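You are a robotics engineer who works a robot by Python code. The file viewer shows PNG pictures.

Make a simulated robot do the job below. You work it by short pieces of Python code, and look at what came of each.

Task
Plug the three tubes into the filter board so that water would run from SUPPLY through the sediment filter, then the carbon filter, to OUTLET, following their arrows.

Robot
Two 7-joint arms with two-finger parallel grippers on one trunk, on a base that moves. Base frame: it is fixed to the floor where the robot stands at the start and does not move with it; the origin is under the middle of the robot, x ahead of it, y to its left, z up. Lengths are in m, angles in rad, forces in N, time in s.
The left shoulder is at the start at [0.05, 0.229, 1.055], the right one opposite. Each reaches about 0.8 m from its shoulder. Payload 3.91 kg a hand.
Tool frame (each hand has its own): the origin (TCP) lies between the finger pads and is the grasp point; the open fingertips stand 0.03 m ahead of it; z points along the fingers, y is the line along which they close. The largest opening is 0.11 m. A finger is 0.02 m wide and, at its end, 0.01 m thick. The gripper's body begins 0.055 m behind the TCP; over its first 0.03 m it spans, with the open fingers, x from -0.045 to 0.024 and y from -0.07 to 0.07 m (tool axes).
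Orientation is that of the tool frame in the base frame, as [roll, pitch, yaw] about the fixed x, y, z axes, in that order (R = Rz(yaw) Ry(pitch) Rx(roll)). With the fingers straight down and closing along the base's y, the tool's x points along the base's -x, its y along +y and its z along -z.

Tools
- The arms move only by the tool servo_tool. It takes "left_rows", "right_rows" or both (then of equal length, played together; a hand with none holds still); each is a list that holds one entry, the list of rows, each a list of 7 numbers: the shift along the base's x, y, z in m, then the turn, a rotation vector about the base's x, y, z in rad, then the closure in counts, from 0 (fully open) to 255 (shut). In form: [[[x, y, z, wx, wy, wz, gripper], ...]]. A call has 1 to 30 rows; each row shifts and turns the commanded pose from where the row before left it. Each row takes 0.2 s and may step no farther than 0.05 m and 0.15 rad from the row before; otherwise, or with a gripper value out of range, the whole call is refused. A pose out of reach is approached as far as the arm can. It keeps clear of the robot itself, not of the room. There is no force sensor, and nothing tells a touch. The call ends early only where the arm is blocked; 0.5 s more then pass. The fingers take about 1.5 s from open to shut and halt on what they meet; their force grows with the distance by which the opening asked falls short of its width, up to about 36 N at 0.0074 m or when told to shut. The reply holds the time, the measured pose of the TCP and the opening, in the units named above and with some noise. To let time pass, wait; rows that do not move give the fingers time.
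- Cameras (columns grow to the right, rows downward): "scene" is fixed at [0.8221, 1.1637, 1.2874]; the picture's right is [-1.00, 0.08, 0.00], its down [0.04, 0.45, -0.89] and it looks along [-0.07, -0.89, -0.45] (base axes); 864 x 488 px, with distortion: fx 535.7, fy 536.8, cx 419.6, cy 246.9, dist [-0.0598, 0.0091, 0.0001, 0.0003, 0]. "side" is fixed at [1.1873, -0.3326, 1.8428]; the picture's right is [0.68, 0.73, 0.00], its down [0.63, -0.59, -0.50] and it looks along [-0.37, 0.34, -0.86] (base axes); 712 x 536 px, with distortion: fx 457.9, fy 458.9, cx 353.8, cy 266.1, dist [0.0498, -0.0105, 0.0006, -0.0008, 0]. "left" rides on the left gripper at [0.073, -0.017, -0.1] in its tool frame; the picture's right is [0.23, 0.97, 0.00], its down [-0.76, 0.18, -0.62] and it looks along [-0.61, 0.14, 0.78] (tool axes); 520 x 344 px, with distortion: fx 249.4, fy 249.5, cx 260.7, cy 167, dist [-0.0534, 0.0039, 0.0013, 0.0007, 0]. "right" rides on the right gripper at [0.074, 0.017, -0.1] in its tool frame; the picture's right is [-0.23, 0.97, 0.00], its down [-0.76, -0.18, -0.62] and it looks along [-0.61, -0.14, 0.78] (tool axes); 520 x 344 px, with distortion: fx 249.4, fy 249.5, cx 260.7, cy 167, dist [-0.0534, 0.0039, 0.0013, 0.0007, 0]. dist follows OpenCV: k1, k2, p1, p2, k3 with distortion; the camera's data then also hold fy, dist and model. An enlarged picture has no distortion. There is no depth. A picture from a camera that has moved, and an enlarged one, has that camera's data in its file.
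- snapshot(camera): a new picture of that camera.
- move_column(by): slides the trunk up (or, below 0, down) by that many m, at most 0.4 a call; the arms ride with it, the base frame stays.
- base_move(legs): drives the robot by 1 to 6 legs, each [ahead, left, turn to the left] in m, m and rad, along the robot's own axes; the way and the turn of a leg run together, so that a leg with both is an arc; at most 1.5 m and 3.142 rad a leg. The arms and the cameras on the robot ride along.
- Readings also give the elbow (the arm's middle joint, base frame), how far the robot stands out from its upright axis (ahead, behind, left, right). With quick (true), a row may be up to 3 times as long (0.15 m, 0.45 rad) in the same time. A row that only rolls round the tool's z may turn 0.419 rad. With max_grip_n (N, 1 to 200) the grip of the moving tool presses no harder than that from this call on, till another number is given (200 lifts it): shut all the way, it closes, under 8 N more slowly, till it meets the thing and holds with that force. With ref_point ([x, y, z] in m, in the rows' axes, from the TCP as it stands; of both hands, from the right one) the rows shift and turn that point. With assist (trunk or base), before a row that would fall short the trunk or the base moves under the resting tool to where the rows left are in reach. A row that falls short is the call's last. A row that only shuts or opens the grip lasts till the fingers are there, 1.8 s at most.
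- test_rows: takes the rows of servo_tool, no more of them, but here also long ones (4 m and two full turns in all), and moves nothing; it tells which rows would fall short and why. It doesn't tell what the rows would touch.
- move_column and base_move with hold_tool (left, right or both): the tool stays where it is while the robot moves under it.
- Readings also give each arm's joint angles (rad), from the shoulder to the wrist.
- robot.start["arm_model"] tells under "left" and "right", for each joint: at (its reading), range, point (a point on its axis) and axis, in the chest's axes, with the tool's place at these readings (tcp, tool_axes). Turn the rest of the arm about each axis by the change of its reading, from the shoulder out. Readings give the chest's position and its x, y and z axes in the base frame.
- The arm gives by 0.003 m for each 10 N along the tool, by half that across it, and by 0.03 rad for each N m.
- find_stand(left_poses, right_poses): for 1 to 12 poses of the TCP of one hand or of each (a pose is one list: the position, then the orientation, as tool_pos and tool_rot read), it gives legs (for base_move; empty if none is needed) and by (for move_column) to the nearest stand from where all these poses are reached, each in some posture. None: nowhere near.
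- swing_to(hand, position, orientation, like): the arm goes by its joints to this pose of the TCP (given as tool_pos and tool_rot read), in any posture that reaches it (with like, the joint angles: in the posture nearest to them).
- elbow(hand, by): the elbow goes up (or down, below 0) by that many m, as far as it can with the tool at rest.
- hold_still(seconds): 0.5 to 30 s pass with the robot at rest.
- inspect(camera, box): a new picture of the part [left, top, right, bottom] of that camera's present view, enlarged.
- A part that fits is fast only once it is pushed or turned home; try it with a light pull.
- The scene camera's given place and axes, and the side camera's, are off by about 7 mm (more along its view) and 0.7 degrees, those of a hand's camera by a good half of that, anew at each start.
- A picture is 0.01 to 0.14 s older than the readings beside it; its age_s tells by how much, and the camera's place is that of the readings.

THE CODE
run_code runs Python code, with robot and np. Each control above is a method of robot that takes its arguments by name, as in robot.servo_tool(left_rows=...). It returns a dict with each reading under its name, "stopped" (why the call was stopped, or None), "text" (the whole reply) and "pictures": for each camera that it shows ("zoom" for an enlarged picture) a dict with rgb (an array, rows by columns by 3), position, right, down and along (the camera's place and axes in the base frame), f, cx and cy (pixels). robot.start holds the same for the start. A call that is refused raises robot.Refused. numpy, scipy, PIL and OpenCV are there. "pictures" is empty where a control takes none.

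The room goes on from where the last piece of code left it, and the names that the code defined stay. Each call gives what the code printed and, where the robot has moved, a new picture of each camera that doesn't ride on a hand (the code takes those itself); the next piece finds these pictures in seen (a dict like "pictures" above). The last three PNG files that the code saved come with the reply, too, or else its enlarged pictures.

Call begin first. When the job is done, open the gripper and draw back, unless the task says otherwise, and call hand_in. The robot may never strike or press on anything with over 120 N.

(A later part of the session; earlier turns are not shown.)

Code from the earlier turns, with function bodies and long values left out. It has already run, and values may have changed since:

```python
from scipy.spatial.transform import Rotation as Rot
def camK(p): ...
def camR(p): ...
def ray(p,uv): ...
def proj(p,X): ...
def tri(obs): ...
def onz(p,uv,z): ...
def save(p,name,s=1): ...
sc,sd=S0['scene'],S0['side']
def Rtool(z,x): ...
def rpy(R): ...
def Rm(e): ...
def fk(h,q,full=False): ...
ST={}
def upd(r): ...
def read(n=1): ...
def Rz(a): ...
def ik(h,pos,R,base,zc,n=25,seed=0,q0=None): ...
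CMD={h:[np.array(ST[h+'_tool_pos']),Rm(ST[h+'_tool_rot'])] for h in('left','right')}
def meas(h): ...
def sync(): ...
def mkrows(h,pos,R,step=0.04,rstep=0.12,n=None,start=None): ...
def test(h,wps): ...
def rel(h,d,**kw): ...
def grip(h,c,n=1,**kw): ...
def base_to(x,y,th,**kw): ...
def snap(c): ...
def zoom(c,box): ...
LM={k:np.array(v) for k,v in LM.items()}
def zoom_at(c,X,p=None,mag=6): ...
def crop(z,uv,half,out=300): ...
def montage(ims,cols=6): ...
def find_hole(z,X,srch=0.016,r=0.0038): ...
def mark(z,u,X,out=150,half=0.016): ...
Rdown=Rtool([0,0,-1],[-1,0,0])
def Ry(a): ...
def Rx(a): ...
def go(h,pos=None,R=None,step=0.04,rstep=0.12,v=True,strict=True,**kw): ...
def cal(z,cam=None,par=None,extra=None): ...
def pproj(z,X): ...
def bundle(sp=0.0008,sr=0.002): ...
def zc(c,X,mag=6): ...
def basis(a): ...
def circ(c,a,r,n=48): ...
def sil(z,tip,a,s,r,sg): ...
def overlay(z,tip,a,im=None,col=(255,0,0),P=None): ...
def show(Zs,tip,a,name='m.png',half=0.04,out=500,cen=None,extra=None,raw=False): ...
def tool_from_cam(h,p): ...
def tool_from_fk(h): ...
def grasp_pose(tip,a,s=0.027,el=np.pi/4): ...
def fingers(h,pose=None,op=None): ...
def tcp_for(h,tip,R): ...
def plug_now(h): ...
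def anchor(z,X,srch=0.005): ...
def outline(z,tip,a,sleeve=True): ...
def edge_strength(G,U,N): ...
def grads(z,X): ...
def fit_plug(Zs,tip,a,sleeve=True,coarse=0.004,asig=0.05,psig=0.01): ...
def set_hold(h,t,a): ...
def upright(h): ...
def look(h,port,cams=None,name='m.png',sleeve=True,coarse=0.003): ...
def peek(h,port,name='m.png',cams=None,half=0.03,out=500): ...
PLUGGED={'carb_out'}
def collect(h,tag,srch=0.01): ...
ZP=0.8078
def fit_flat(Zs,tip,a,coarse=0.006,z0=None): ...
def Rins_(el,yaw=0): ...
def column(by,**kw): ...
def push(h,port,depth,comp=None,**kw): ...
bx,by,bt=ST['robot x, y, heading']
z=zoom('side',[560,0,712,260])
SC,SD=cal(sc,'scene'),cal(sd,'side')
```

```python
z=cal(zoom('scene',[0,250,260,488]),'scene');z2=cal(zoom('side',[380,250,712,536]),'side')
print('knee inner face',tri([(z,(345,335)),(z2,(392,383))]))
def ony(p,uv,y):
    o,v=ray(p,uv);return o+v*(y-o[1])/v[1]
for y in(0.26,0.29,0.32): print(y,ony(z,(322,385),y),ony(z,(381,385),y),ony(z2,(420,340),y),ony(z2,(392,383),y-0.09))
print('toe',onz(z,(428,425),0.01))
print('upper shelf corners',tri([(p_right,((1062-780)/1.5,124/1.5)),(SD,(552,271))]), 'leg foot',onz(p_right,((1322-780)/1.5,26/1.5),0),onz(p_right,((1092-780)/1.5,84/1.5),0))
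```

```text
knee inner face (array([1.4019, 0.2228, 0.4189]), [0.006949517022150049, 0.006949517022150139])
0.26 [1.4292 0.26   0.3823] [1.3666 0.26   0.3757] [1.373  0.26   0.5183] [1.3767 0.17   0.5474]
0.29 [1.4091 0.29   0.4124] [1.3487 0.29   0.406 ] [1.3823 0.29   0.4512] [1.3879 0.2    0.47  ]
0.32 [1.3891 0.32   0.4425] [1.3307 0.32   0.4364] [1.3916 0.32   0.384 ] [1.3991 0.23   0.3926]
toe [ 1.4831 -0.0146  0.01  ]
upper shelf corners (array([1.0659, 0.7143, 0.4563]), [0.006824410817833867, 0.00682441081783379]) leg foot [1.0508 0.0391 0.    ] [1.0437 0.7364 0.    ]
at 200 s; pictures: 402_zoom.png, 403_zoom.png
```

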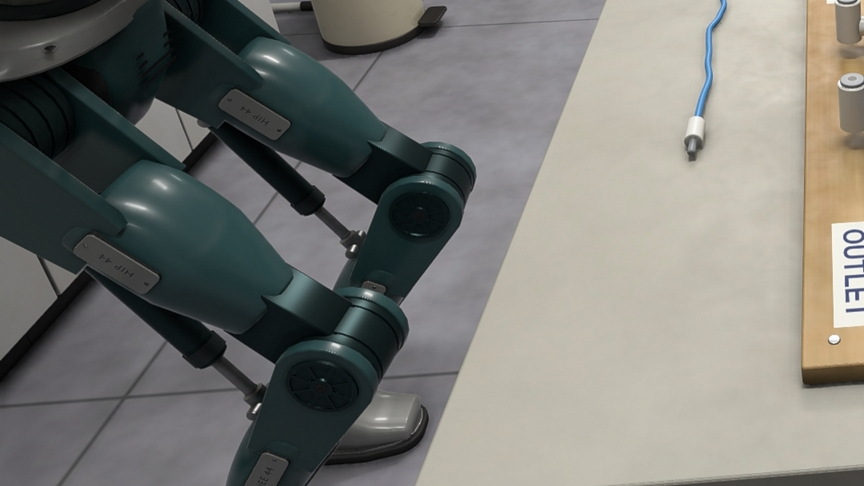

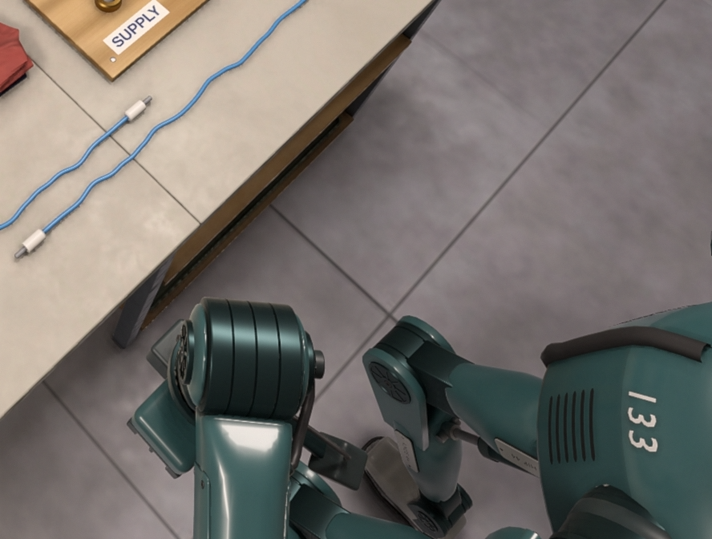

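```python
Rdown2=Rz(np.pi)@Rdown
PLC={}
for nm,X,a in[('C_left',[0.910,0.122,ZP],[0,1,0]),('B_left',[0.952,0.468,ZP],[0,1,0])]:
    X=np.array(X);a=np.array(a,float);Zs=[zc('scene',X),zc('side',X)]
    t,a=fit_flat(Zs,X,a,coarse=0.01);PLC[nm]=(t,a);show(Zs,t,a,name=nm+'.png',out=400)
base_to(1.345,0.12,np.pi)
grip('left',178)
t,a=PLC['C_left'];gp,gR=grasp_pose(t,a)
test('left',[(gp+[0,0,0.2],gR),(gp,None)])
go('left',gp+[0,0,0.2],gR)
go('left',gp+[0,0,0.025],gR,step=0.025)
upd(robot.hold_still(seconds=0.5))
Z={c:zc(c,t-a*0.025,6 if c!='left' else 3) for c in('left','scene','side')}
t1,a1=fit_flat([Z['left']],t,a)
show(Z.values(),t1,a1,half=0.05,extra=fingers('left'))
```

```text
flat fit (np.float64(3.348144506140915), array([0.9128, 0.1252, 0.8078]), array([0., 1., 0.]))
  flat fit (np.float64(3.7928926928464906), array([0.9516, 0.468 , 0.8078]), array([0., 1., 0.]))
STOPPED stopped in leg 1: the robot was blocked (the scanner: something stands in the base's way); the commanded pose is now the measured one
base [1.3609, 0.1173, 3.14] stands out [0.401, 0.295, 0.563, 0.577]
left opening 0.0334
every row is in reach
left at [0.9119 0.0792 1.0276] err mm [-0.9  2.2 -1.4] rot err [ 0.002 -0.004 -0.001] open 0.0334 q [ 2.16  0.66 -2.12  1.8  -0.52  0.75 -0.95] chest z 1.0917
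left at [0.9099 0.0729 0.856 ] err mm [-2.9 -4.1  2. ] rot err [ 0.002 -0.001 -0.002] open 0.0334 q [ 1.78  0.63 -2.19  1.77 -0.66  0.48 -1.15] chest z 1.0943
  flat fit (np.float64(2.1007838337738756), array([0.9112, 0.1264, 0.8078]), array([0., 1., 0.]))
at 212 s; pictures: scene, side, C_left.png, B_left.png, m.png
```

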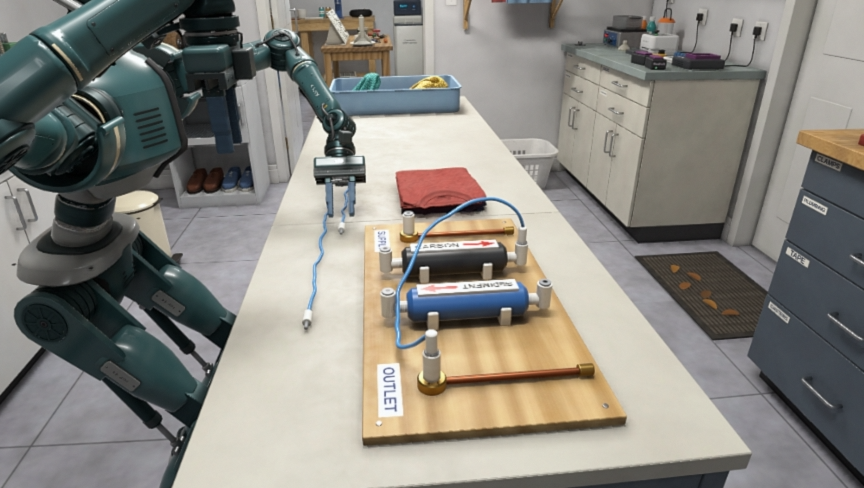

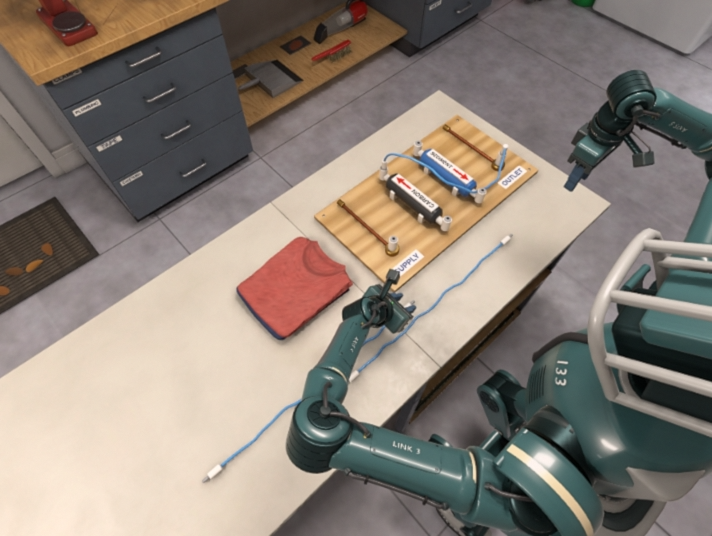

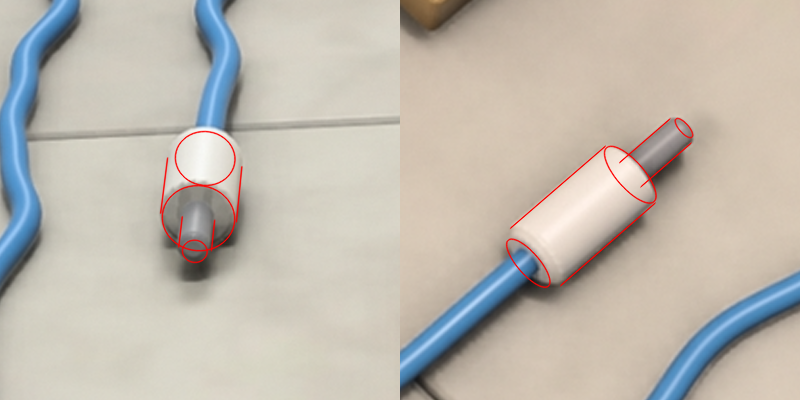

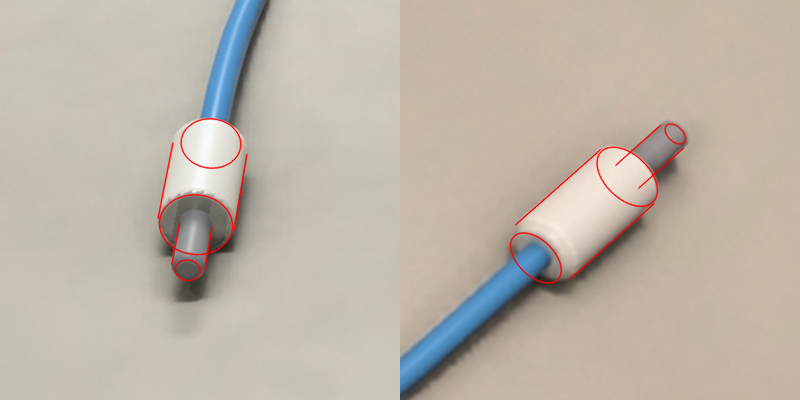

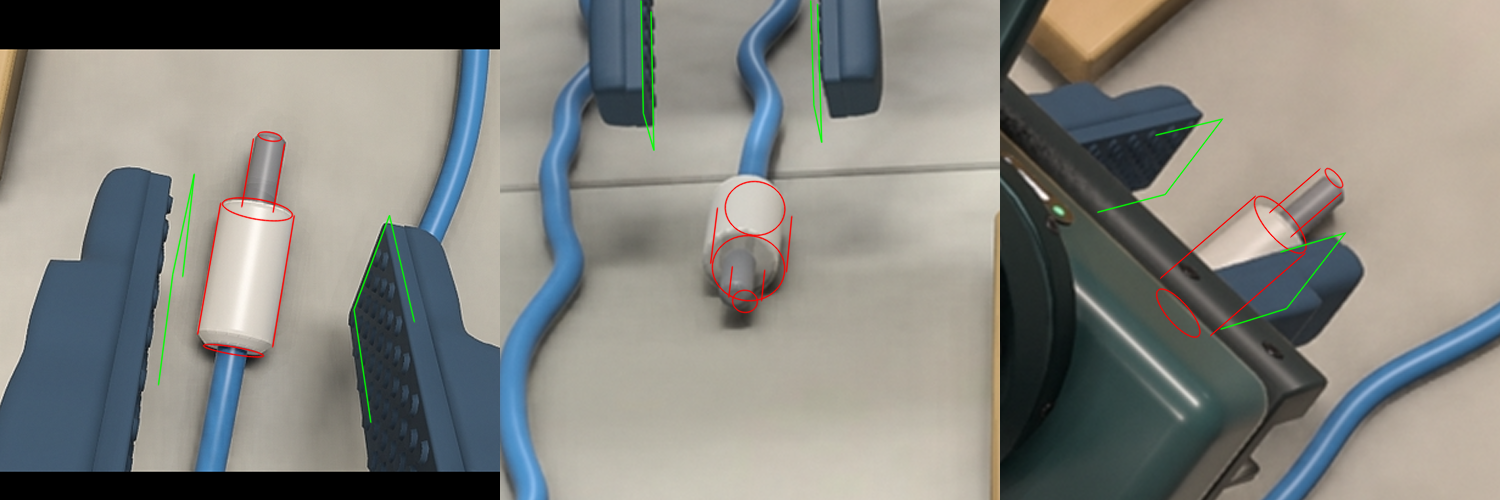

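```python
def trim(h):
    upd(robot.hold_still(seconds=0.5));p=snap(h)
    E=[meas(h),tool_from_cam(h,p),tool_from_fk(h)]
    pos=0.35*E[0][0]+0.45*E[1][0]+0.2*E[2][0];R=Rot.from_matrix([e[1] for e in E]).mean().as_matrix()
    print('  trim',[np.round((e[0]-CMD[h][0])*1e3,1) for e in E],np.round(Rot.from_matrix(R@CMD[h][1].T).as_rotvec(),3))
    CMD[h]=[pos,R]
trim('left')
t=np.array([0.9122,0.1255,ZP]);a=np.array([0,1.,0]);gp,gR=grasp_pose(t,a)
go('left',gp+[0,0,0.005],gR,step=0.007);trim('left')
go('left',gp+[0,0,-0.0003],gR,step=0.003)
Z={c:zc(c,t-a*0.025,6 if c!='left' else 3) for c in('left','scene','side')}
show(Z.values(),t,a,half=0.04,extra=fingers('left'),raw=True)
```

```text
trim [array([-2.5, -4.4,  2.2]), array([-2.7, -1.3,  3.4]), array([-1.9, -3.9,  2.9])] [ 0.    -0.001 -0.003]
left at [0.9142 0.0791 0.8317] err mm [ 2.   1.8 -2.3] rot err [ 0.001 -0.001  0.006] open 0.0334 q [ 1.72  0.61 -2.19  1.76 -0.68  0.44 -1.16] chest z 1.0943
  trim [array([ 2.1,  1.9, -2.6]), array([0.7, 3.7, 0.1]), array([ 2.5,  1.1, -1.7])] [ 0.001 -0.002  0.005]
left at [0.9132 0.0785 0.8283] err mm [ 1.   1.2 -0.4] rot err [ 0.002 -0.    -0.003] open 0.0333 q [ 1.7   0.61 -2.18  1.74 -0.68  0.45 -1.18] chest z 1.0944
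at 215 s; pictures: scene, side, m.png
```

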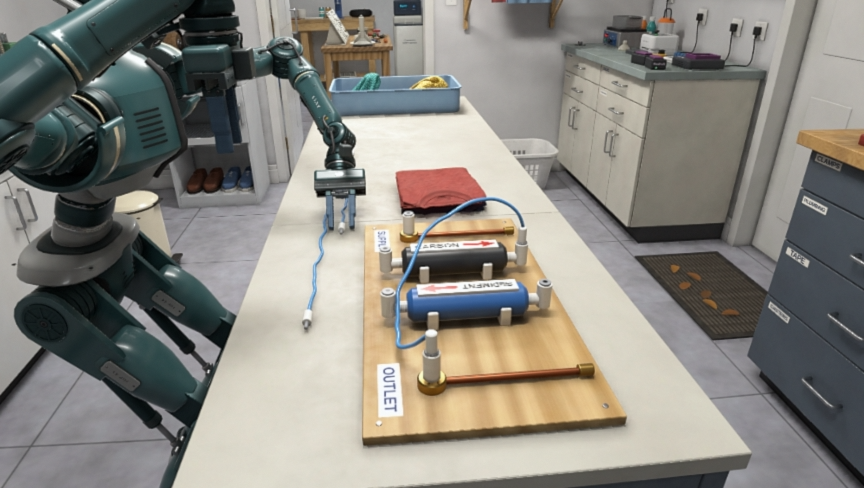

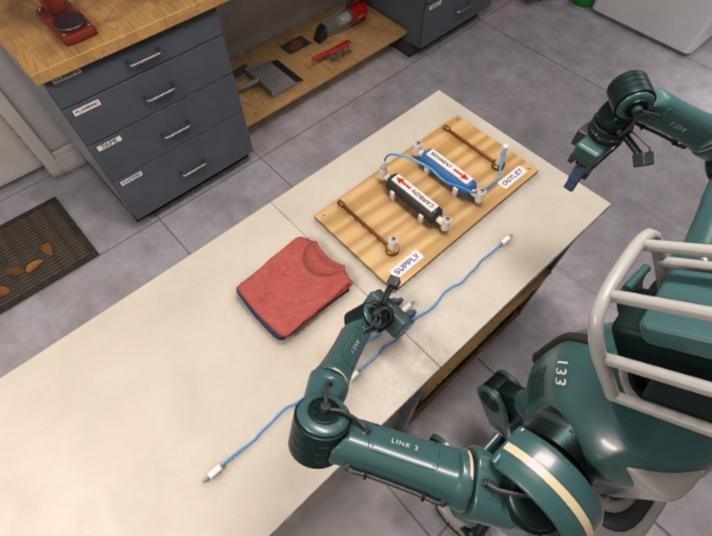

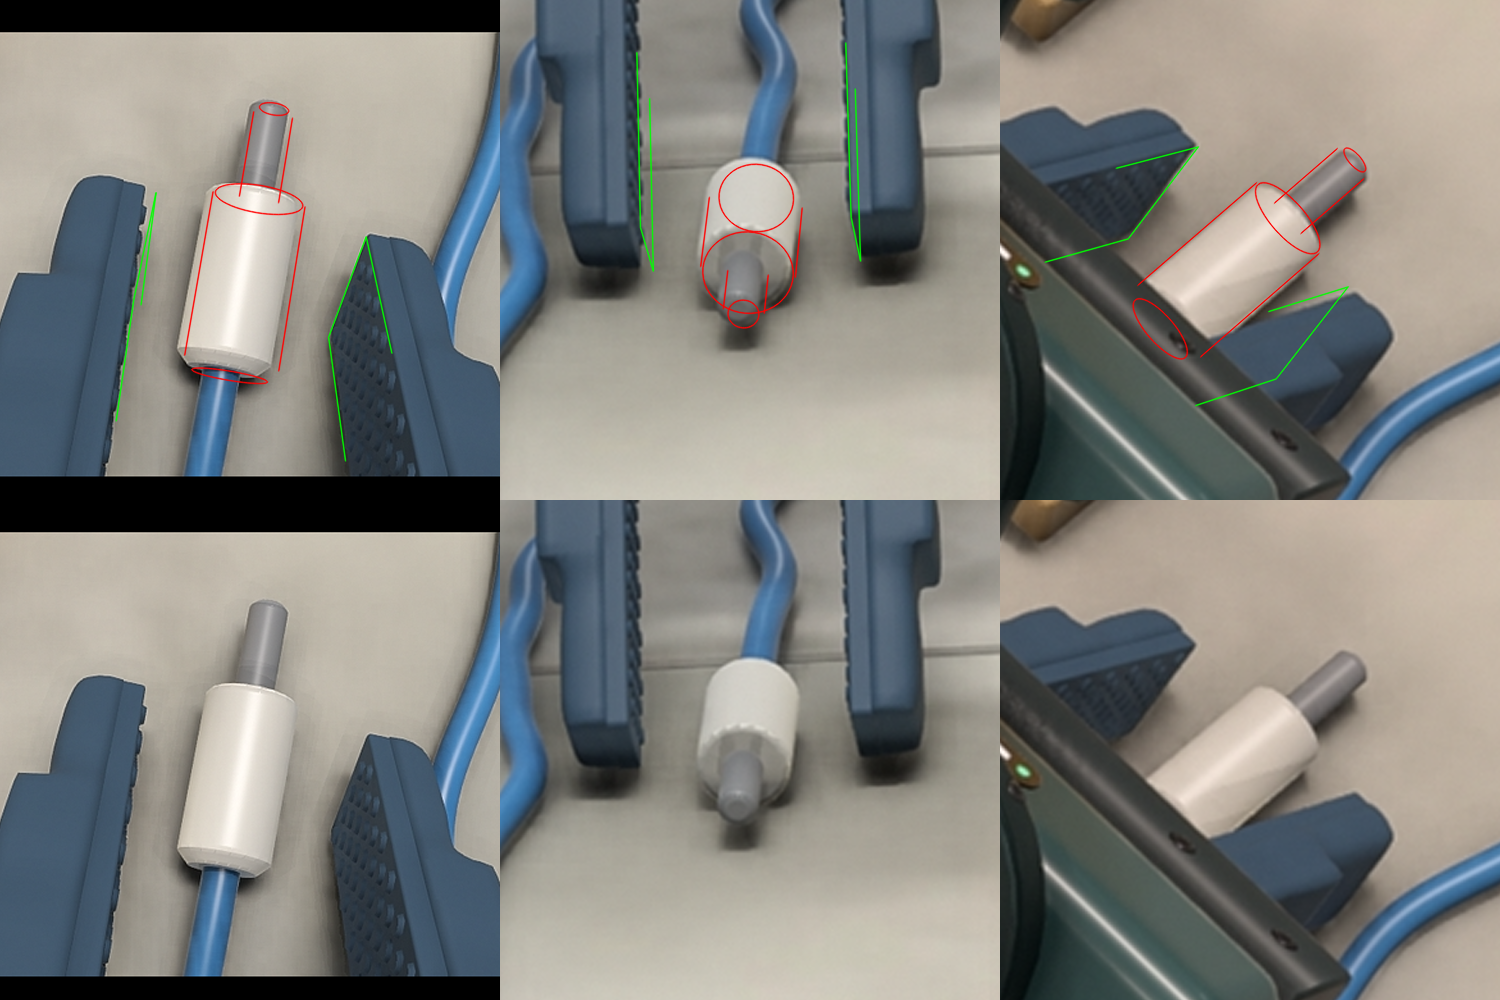

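```python
grip('left',255)
set_hold('left',t,a)
rel('left',[0,0,0.05],step=0.015)
R45=Rins_(np.pi/4,np.pi)
hov=tcp_for('left',LM['supply']+[0,0,0.025],R45)
test('left',[([0.90,0.09,0.96],None),([0.87,0.13,0.98],R45),(hov,None),(hov-[0,0,0.05],None)])
go('left',[0.90,0.09,0.96],None,step=0.025)
go('left',[0.87,0.13,0.98],R45,rstep=0.1)
go('left',hov+[0,0,0.02],R45,step=0.015)
go('left',hov,R45,step=0.01)
upd(robot.hold_still(seconds=0.5))
t2,a2,Zs=look('left','supply',coarse=0.006)
```

```text
left opening 0.0131
  hold [array([0.0193, 0.    , 0.0489]), array([0.7071, 0.    , 0.7071])]
left at [0.9129 0.0768 0.8769] err mm [ 0.7 -0.5 -1.8] rot err [ 0.003  0.001 -0.002] open 0.013 q [ 1.86  0.64 -2.2   1.81 -0.63  0.5  -1.12] chest z 1.0884
every row is in reach
left at [0.9    0.0891 0.9582] err mm [ 0.  -0.9 -1.8] rot err [-0.     0.001 -0.003] open 0.013 q [ 2.    0.61 -2.13  1.77 -0.58  0.64 -1.01] chest z 1.0881
left at [0.8715 0.1296 0.9769] err mm [ 1.5 -0.4 -3.1] rot err [-0.004  0.01   0.001] open 0.013 q [ 2.4  -0.04 -2.31  1.9  -1.81  0.87 -1.13] chest z 1.0888
left at [0.7949 0.1851 0.9654] err mm [ 2.2  0.3 -1.1] rot err [-0.003  0.006 -0.   ] open 0.013 q [ 2.13 -0.13 -2.23  1.46 -1.78  0.94 -1.41] chest z 1.088
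left at [0.7941 0.1852 0.9446] err mm [ 1.4  0.4 -1.9] rot err [-0.002  0.007 -0.002] open 0.013 q [ 2.05 -0.11 -2.2   1.45 -1.87  0.97 -1.38] chest z 1.0887
  anchor left 57 [-1.31  0.37] mm
  anchor scene 11 [-0.18  0.08] mm
  anchor side 48 [0.03 0.07] mm
  fit n [40, 43, 16] med res mm 0.13 tip [0.7736 0.1843 0.8982] axis [-0.0042 -0.0026 -1.    ]
rel port mm [ 1.86 -0.43 24.86]
at 229 s; pictures: scene, side, m.png
```

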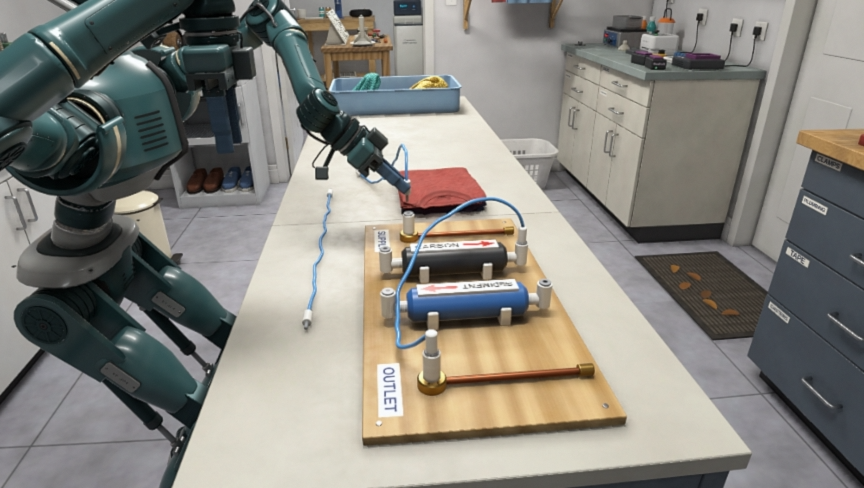

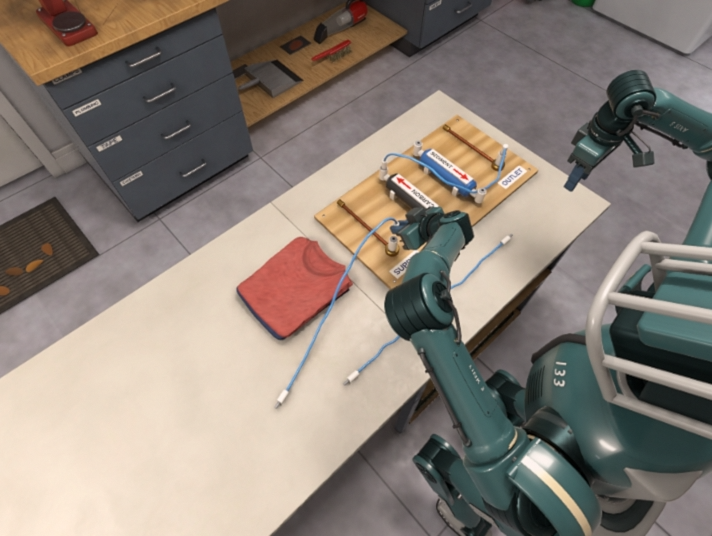

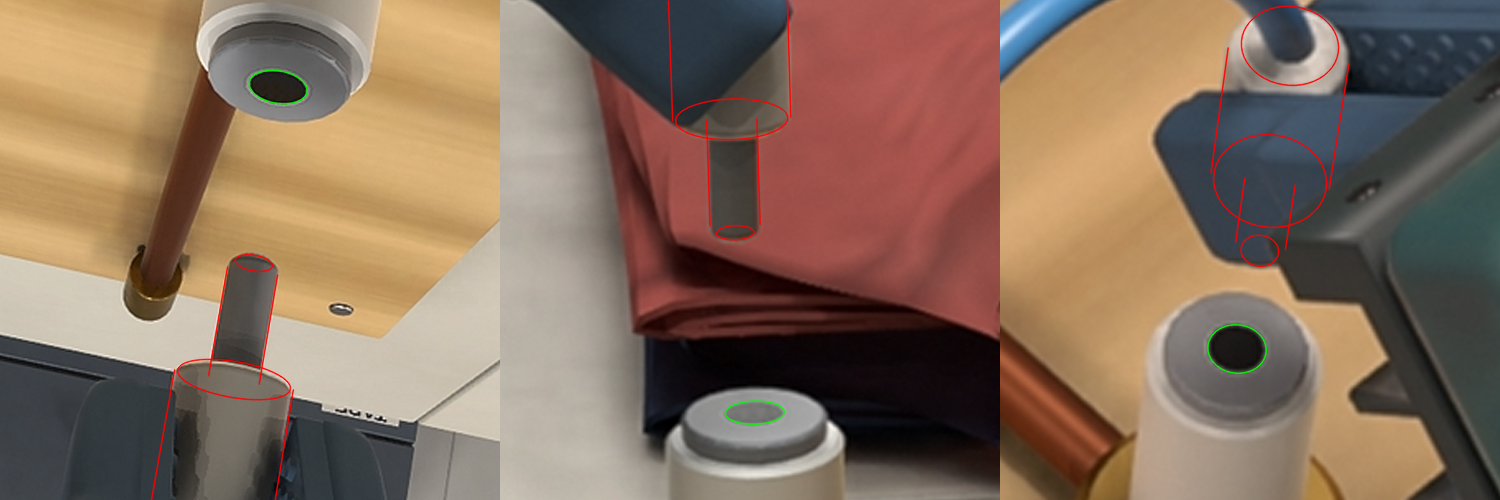

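```python
set_hold('left',t2,a2)
Rc=CMD['left'][1]
go('left',tcp_for('left',LM['supply']+[0,0,0.006],Rc),Rc,step=0.006)
upd(robot.hold_still(seconds=0.5))
t2,a2,Zs=look('left','supply',cams=('left','scene'))
```

```text
hold [array([0.0207, 0.0004, 0.0477]), array([0.7041, 0.0026, 0.7101])]
left at [0.7919 0.1844 0.926 ] err mm [ 1.1 -0.8 -1.7] rot err [-0.003  0.005 -0.001] open 0.013 q [ 2.   -0.11 -2.2   1.44 -1.92  0.98 -1.37] chest z 1.0884
  anchor left 41 [-1.37  0.3 ] mm
  anchor scene -1 [0.12 0.37] mm
  fit n [44, 43] med res mm 0.10 tip [0.7712 0.1842 0.879 ] axis [ 0.0024 -0.0024 -1.    ]
rel port mm [-0.6  -0.57  5.7 ]
at 235 s; pictures: scene, side, m.png
```

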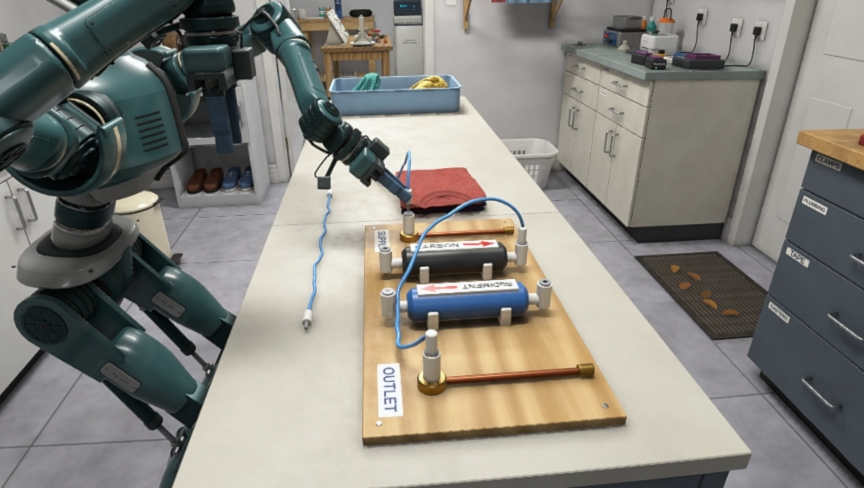

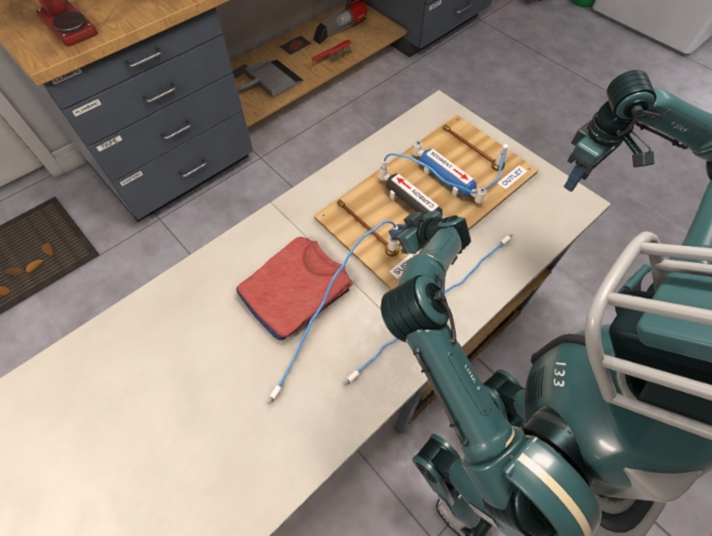

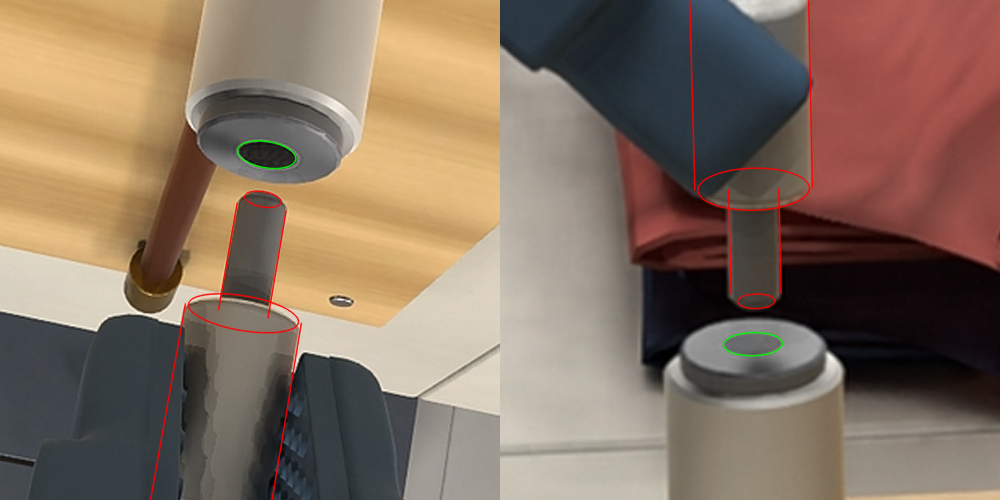

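```python
set_hold('left',t2,a2)
go('left',tcp_for('left',LM['supply']+[0,0,0.002],Rc),step=0.002)
a_=peek('left','supply',None,cams=('left','scene'))
go('left',tcp_for('left',LM['supply']+[0,0,-0.007],Rc),step=0.002)
b_=peek('left','supply',None,cams=('left','scene'));save(np.vstack([a_,b_]),'m.png')
```

```text
hold [array([0.0205, 0.001 , 0.0483]), array([0.7088, 0.0024, 0.7054])]
left at [0.7918 0.1872 0.9216] err mm [ 0.4  1.4 -2.4] rot err [-0.003  0.005 -0.   ] open 0.013 q [ 1.99 -0.12 -2.2   1.44 -1.92  0.98 -1.36] chest z 1.0884
left at [0.7926 0.1849 0.9143] err mm [ 1.2 -0.9 -0.7] rot err [-0.001  0.009 -0.001] open 0.013 q [ 1.98 -0.12 -2.21  1.44 -1.95  0.97 -1.34] chest z 1.0884
at 243 s; pictures: scene, side, m.png
```

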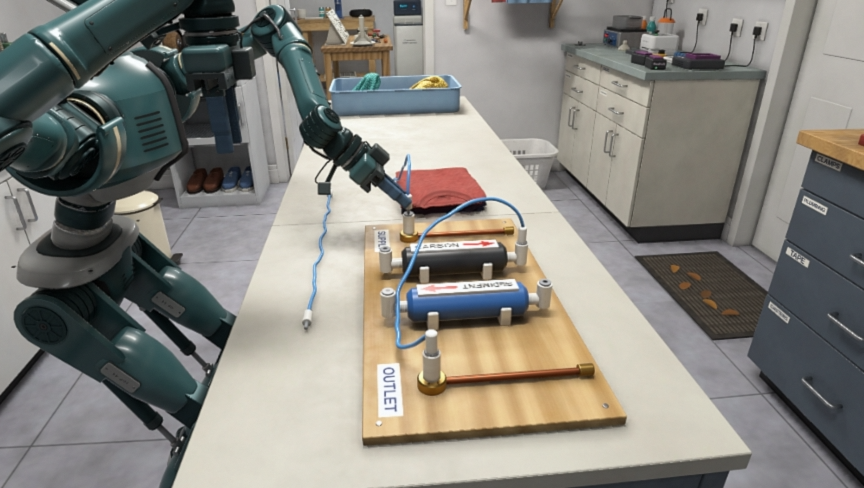

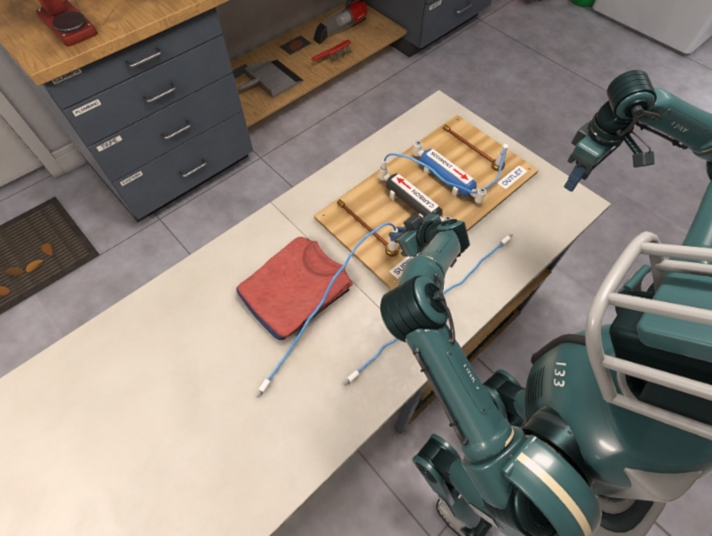

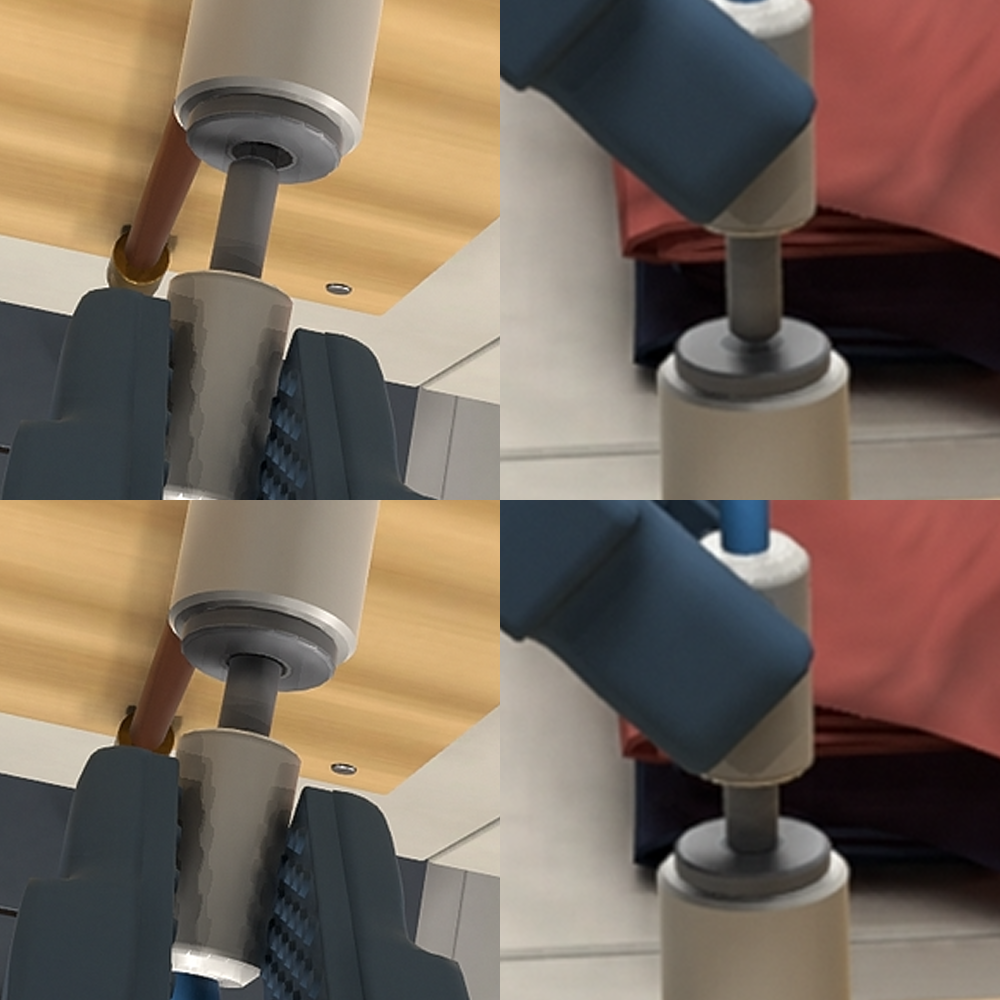

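```python
rows=[]
for d in(0.020,0.024):
    push('left','supply',d);rows.append(peek('left','supply',None,cams=('left','scene'),out=400))
save(np.vstack(rows),'m.png')
```

```text
left at [0.7929 0.1853 0.9048] err mm [ 3.5 -0.5  2.8] rot err [-0.002  0.008 -0.002] open 0.013 q [ 1.91 -0.1  -2.17  1.42 -2.01  1.02 -1.35] chest z 1.0897
left at [0.7928 0.186  0.905 ] err mm [4.4 0.2 7. ] rot err [-0.001  0.009 -0.001] open 0.013 q [ 1.91 -0.1  -2.17  1.42 -2.01  1.01 -1.35] chest z 1.0897
at 252 s; pictures: scene, side, m.png
```

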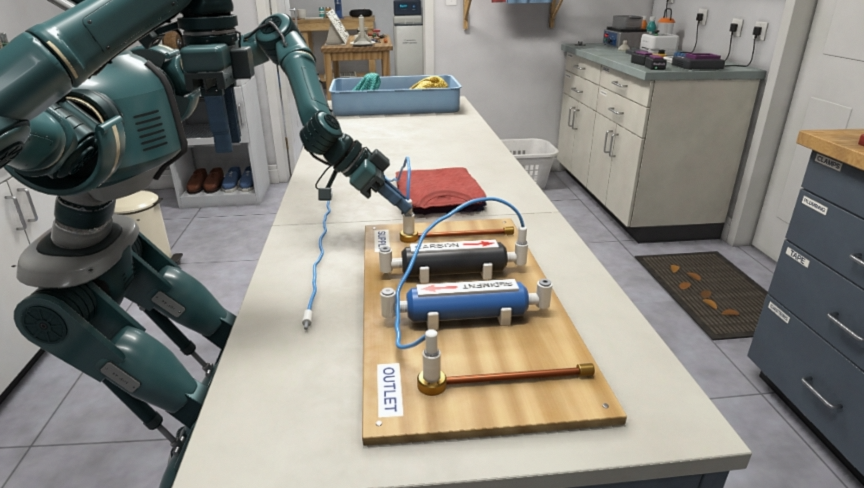

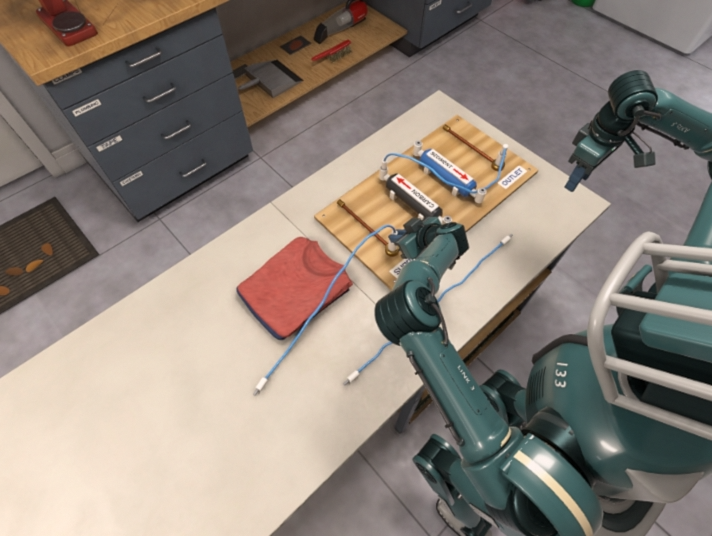

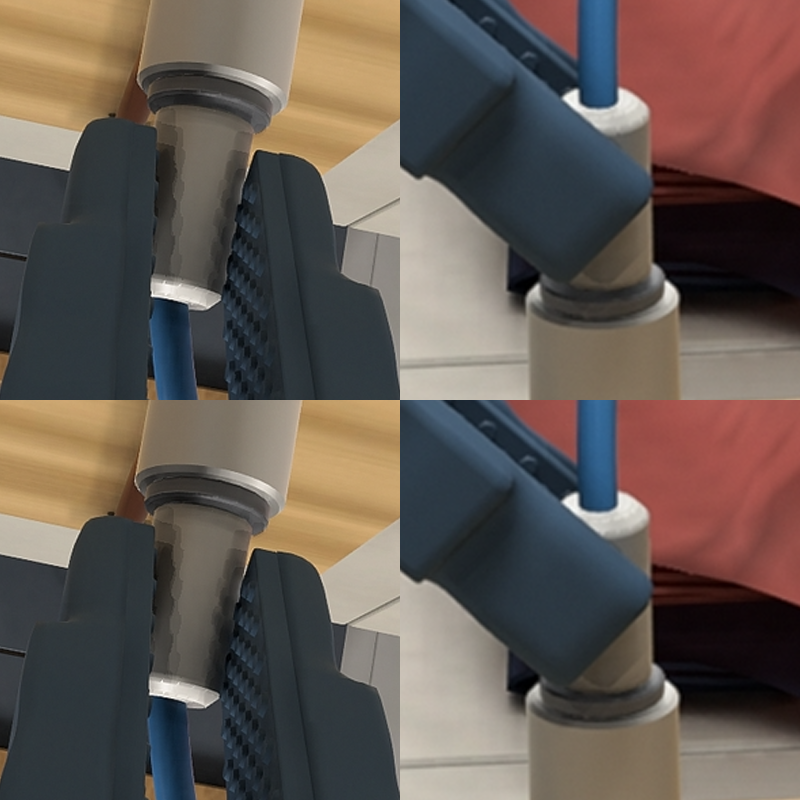

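```python
rows=[]
for d,c in((0.016,0.0),(0.0125,-0.0008),(0.016,0)):
    push('left','supply',d,c);rows.append(peek('left','supply',None,cams=('left','scene'),out=330))
save(np.vstack(rows),'m.png')
```

```text
left at [0.7926 0.1859 0.9051] err mm [ 1.2  0.1 -0.9] rot err [-0.001  0.007 -0.001] open 0.013 q [ 1.91 -0.1  -2.17  1.43 -2.01  1.02 -1.35] chest z 1.0899
left at [0.7925 0.1859 0.9052] err mm [ 0.3  0.1 -4.3] rot err [ 0.     0.002 -0.   ] open 0.013 q [ 1.92 -0.09 -2.17  1.43 -2.01  1.02 -1.35] chest z 1.0891
left at [0.7927 0.1858 0.9051] err mm [ 1.3  0.  -0.9] rot err [ 0.001  0.006 -0.002] open 0.013 q [ 1.91 -0.09 -2.17  1.43 -2.01  1.02 -1.35] chest z 1.0891
at 257 s; pictures: scene, side, m.png
```

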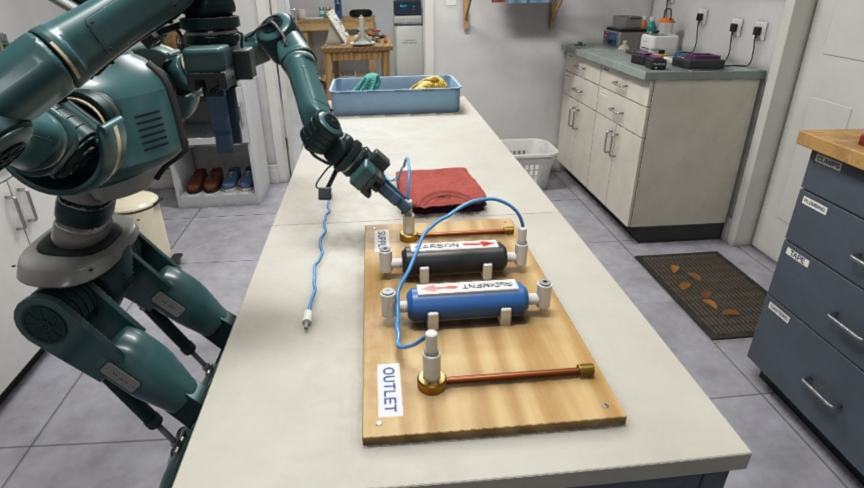

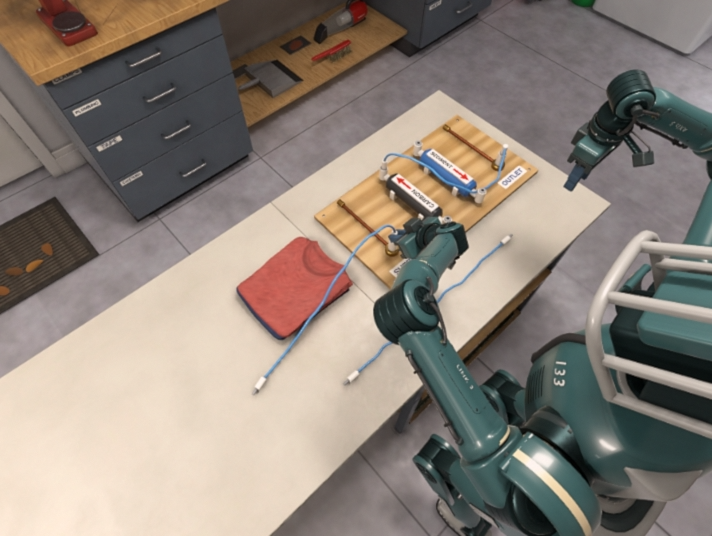

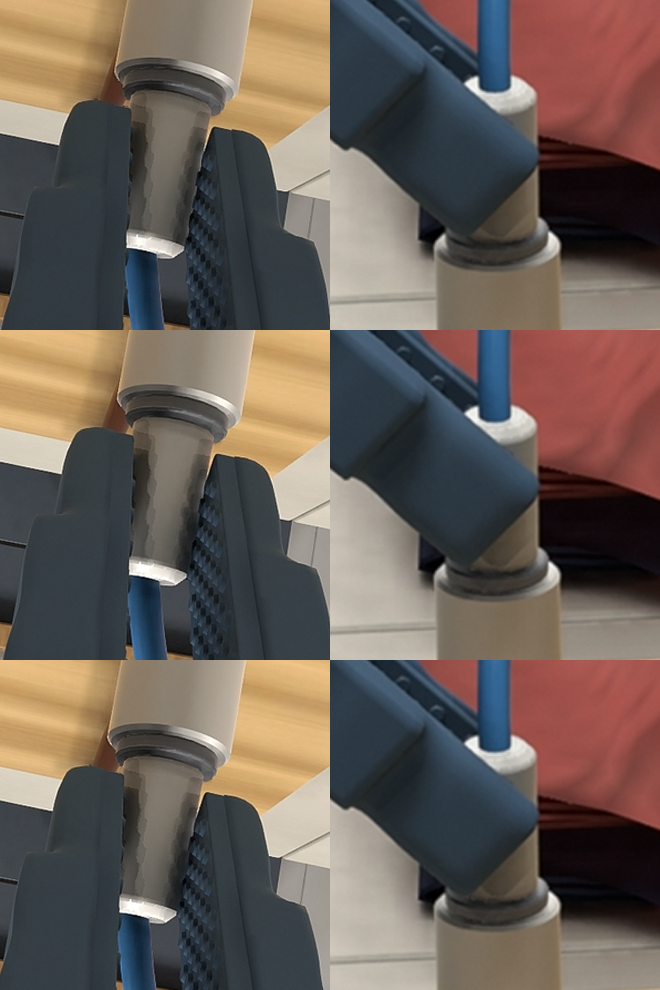

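```python
grip('left',170)
go('left',CMD['left'][0]-0.06*CMD['left'][1][:,2]+[0,0,0.01],None,step=0.015)
go('left',[0.98,0.05,1.10],Rdown2)
go('left',[1.02,-0.20,1.13],Rdown2)
PLUGGED.add('supply')
base_to(1.39,0.12,np.pi)
p=snap('side');save(zoom('side',[200,200,420,420]),'side.png');save(zoom('scene',[340,140,480,230]),'scene.png')
```

```text
left opening 0.0372
left at [0.8361 0.1843 0.9568] err mm [ 2.3 -1.5 -1.6] rot err [ 0.002  0.008 -0.002] open 0.0372 q [ 2.05 -0.04 -2.08  1.62 -1.94  1.12 -1.3 ] chest z 1.089
left at [0.9811 0.0493 1.0999] err mm [ 1.1 -0.7 -0.1] rot err [ 0.004  0.002 -0.01 ] open 0.0372 q [ 2.25  0.47 -1.72  1.77 -0.95  1.61 -1.88] chest z 1.0872
left at [ 1.0217 -0.2022  1.1282] err mm [ 1.7 -2.2 -1.8] rot err [ 0.007  0.002 -0.009] open 0.0372 q [ 2.37  1.19 -1.72  1.93 -1.06  2.   -2.32] chest z 1.0888
base [1.3886, 0.1232, 3.144] stands out [0.388, 0.295, 0.573, 0.577]
at 264 s; pictures: scene, side, side.png, scene.png
```

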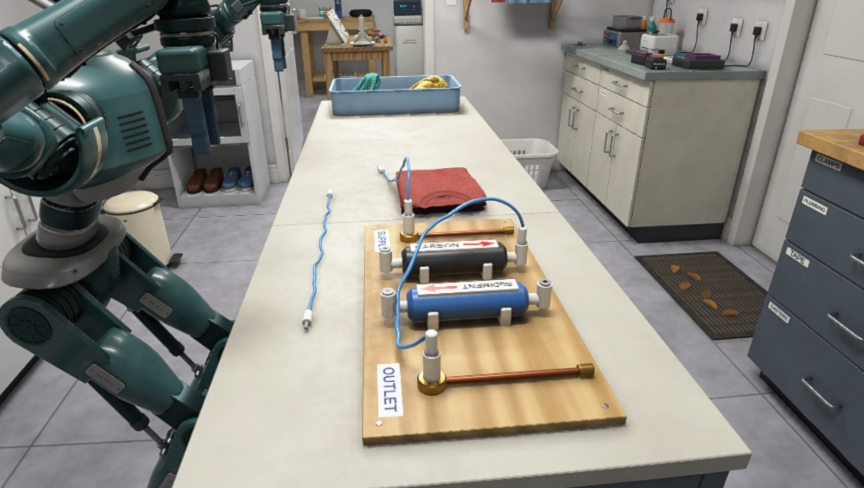

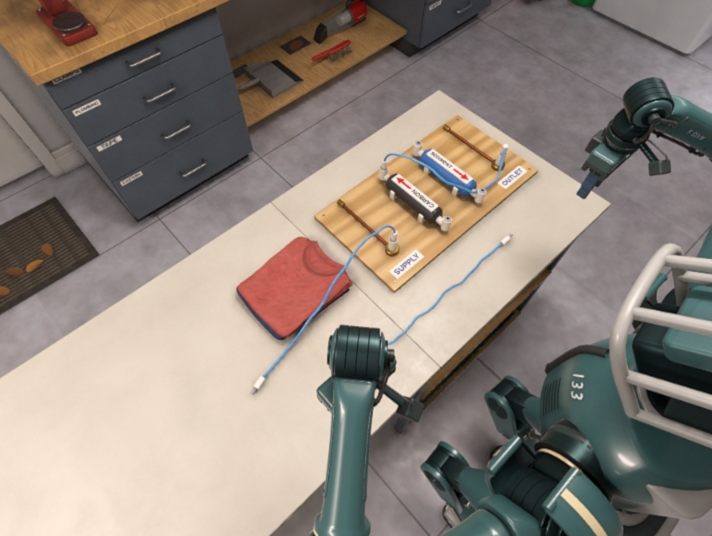

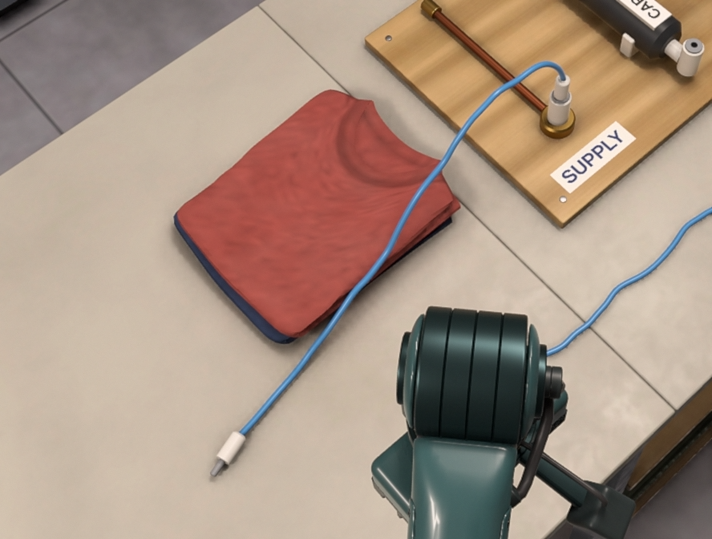

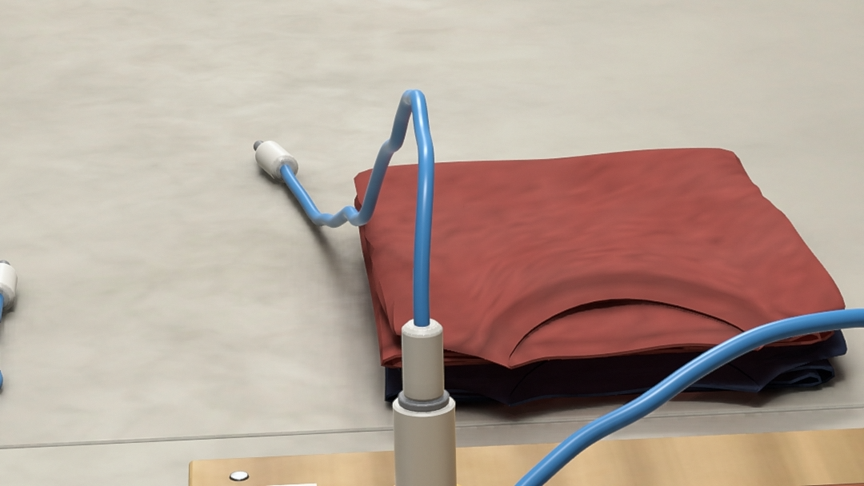

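```python
X=onz(SD,(253.5,393),ZP);X2=onz(SD,(264,377),ZP);a=X-X2;a/=np.linalg.norm(a);print(X,a)
Zs=[zc('side',X)];t,a=fit_flat(Zs,X,a,coarse=0.008)
base_to(1.39,-0.28,np.pi)
base_to(1.365,-0.28,np.pi)
grip('right',178)
EL=np.radians(50);gp,gR=grasp_pose(t,a,el=EL)
test('right',[(gp+[0,0,0.2],gR),(gp,None)])
go('right',gp+[0,0,0.2],gR)
go('right',gp+[0,0,0.05],gR,step=0.025);trim('right')
Z={c:zc(c,t-a*0.025,6 if c!='right' else 3) for c in('right','scene','side')}
t1,a1=fit_flat([Z['right']],t,a,coarse=0.01)
show(Z.values(),t1,a1,half=0.05,extra=fingers('right'))
save(zc('scene',t+[0,0.08,0.04],6),'scene.png')
```

```text
[ 0.8294 -0.3094  0.8078] [ 0.3286 -0.9445  0.    ]
  flat fit (np.float64(1.793602963420219), array([ 0.8274, -0.3134,  0.8078]), array([ 0.2906, -0.9569,  0.    ]))
base [1.3876, -0.2766, 3.131] stands out [0.388, 0.295, 0.574, 0.576]
base [1.367, -0.2817, -3.143] stands out [0.389, 0.295, 0.574, 0.577]
right opening 0.0332
every row is in reach
right at [ 0.8152 -0.2718  1.0343] err mm [ 1.3 -2.6  3.5] rot err [-0.001 -0.003 -0.002] open 0.0332 q [ 1.86  0.3  -1.83  1.02 -0.59  1.33 -1.26] chest z 1.0889
right at [ 0.8131 -0.27    0.8875] err mm [-0.8 -0.8  6.7] rot err [-0.002  0.001 -0.001] open 0.0332 q [ 1.6   0.3  -1.87  1.03 -0.68  1.13 -1.4 ] chest z 1.0916
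  trim [array([-0.5, -0.4,  7.1]), array([-0.1,  1.7,  5.6]), array([-0.5, -0.6,  4.4])] [-0.001  0.    -0.   ]
  flat fit (np.float64(1.8178175667879484), array([ 0.8254, -0.3114,  0.8078]), array([ 0.3286, -0.9445,  0.    ]))
at 275 s; pictures: scene, side, m.png, scene.png
```

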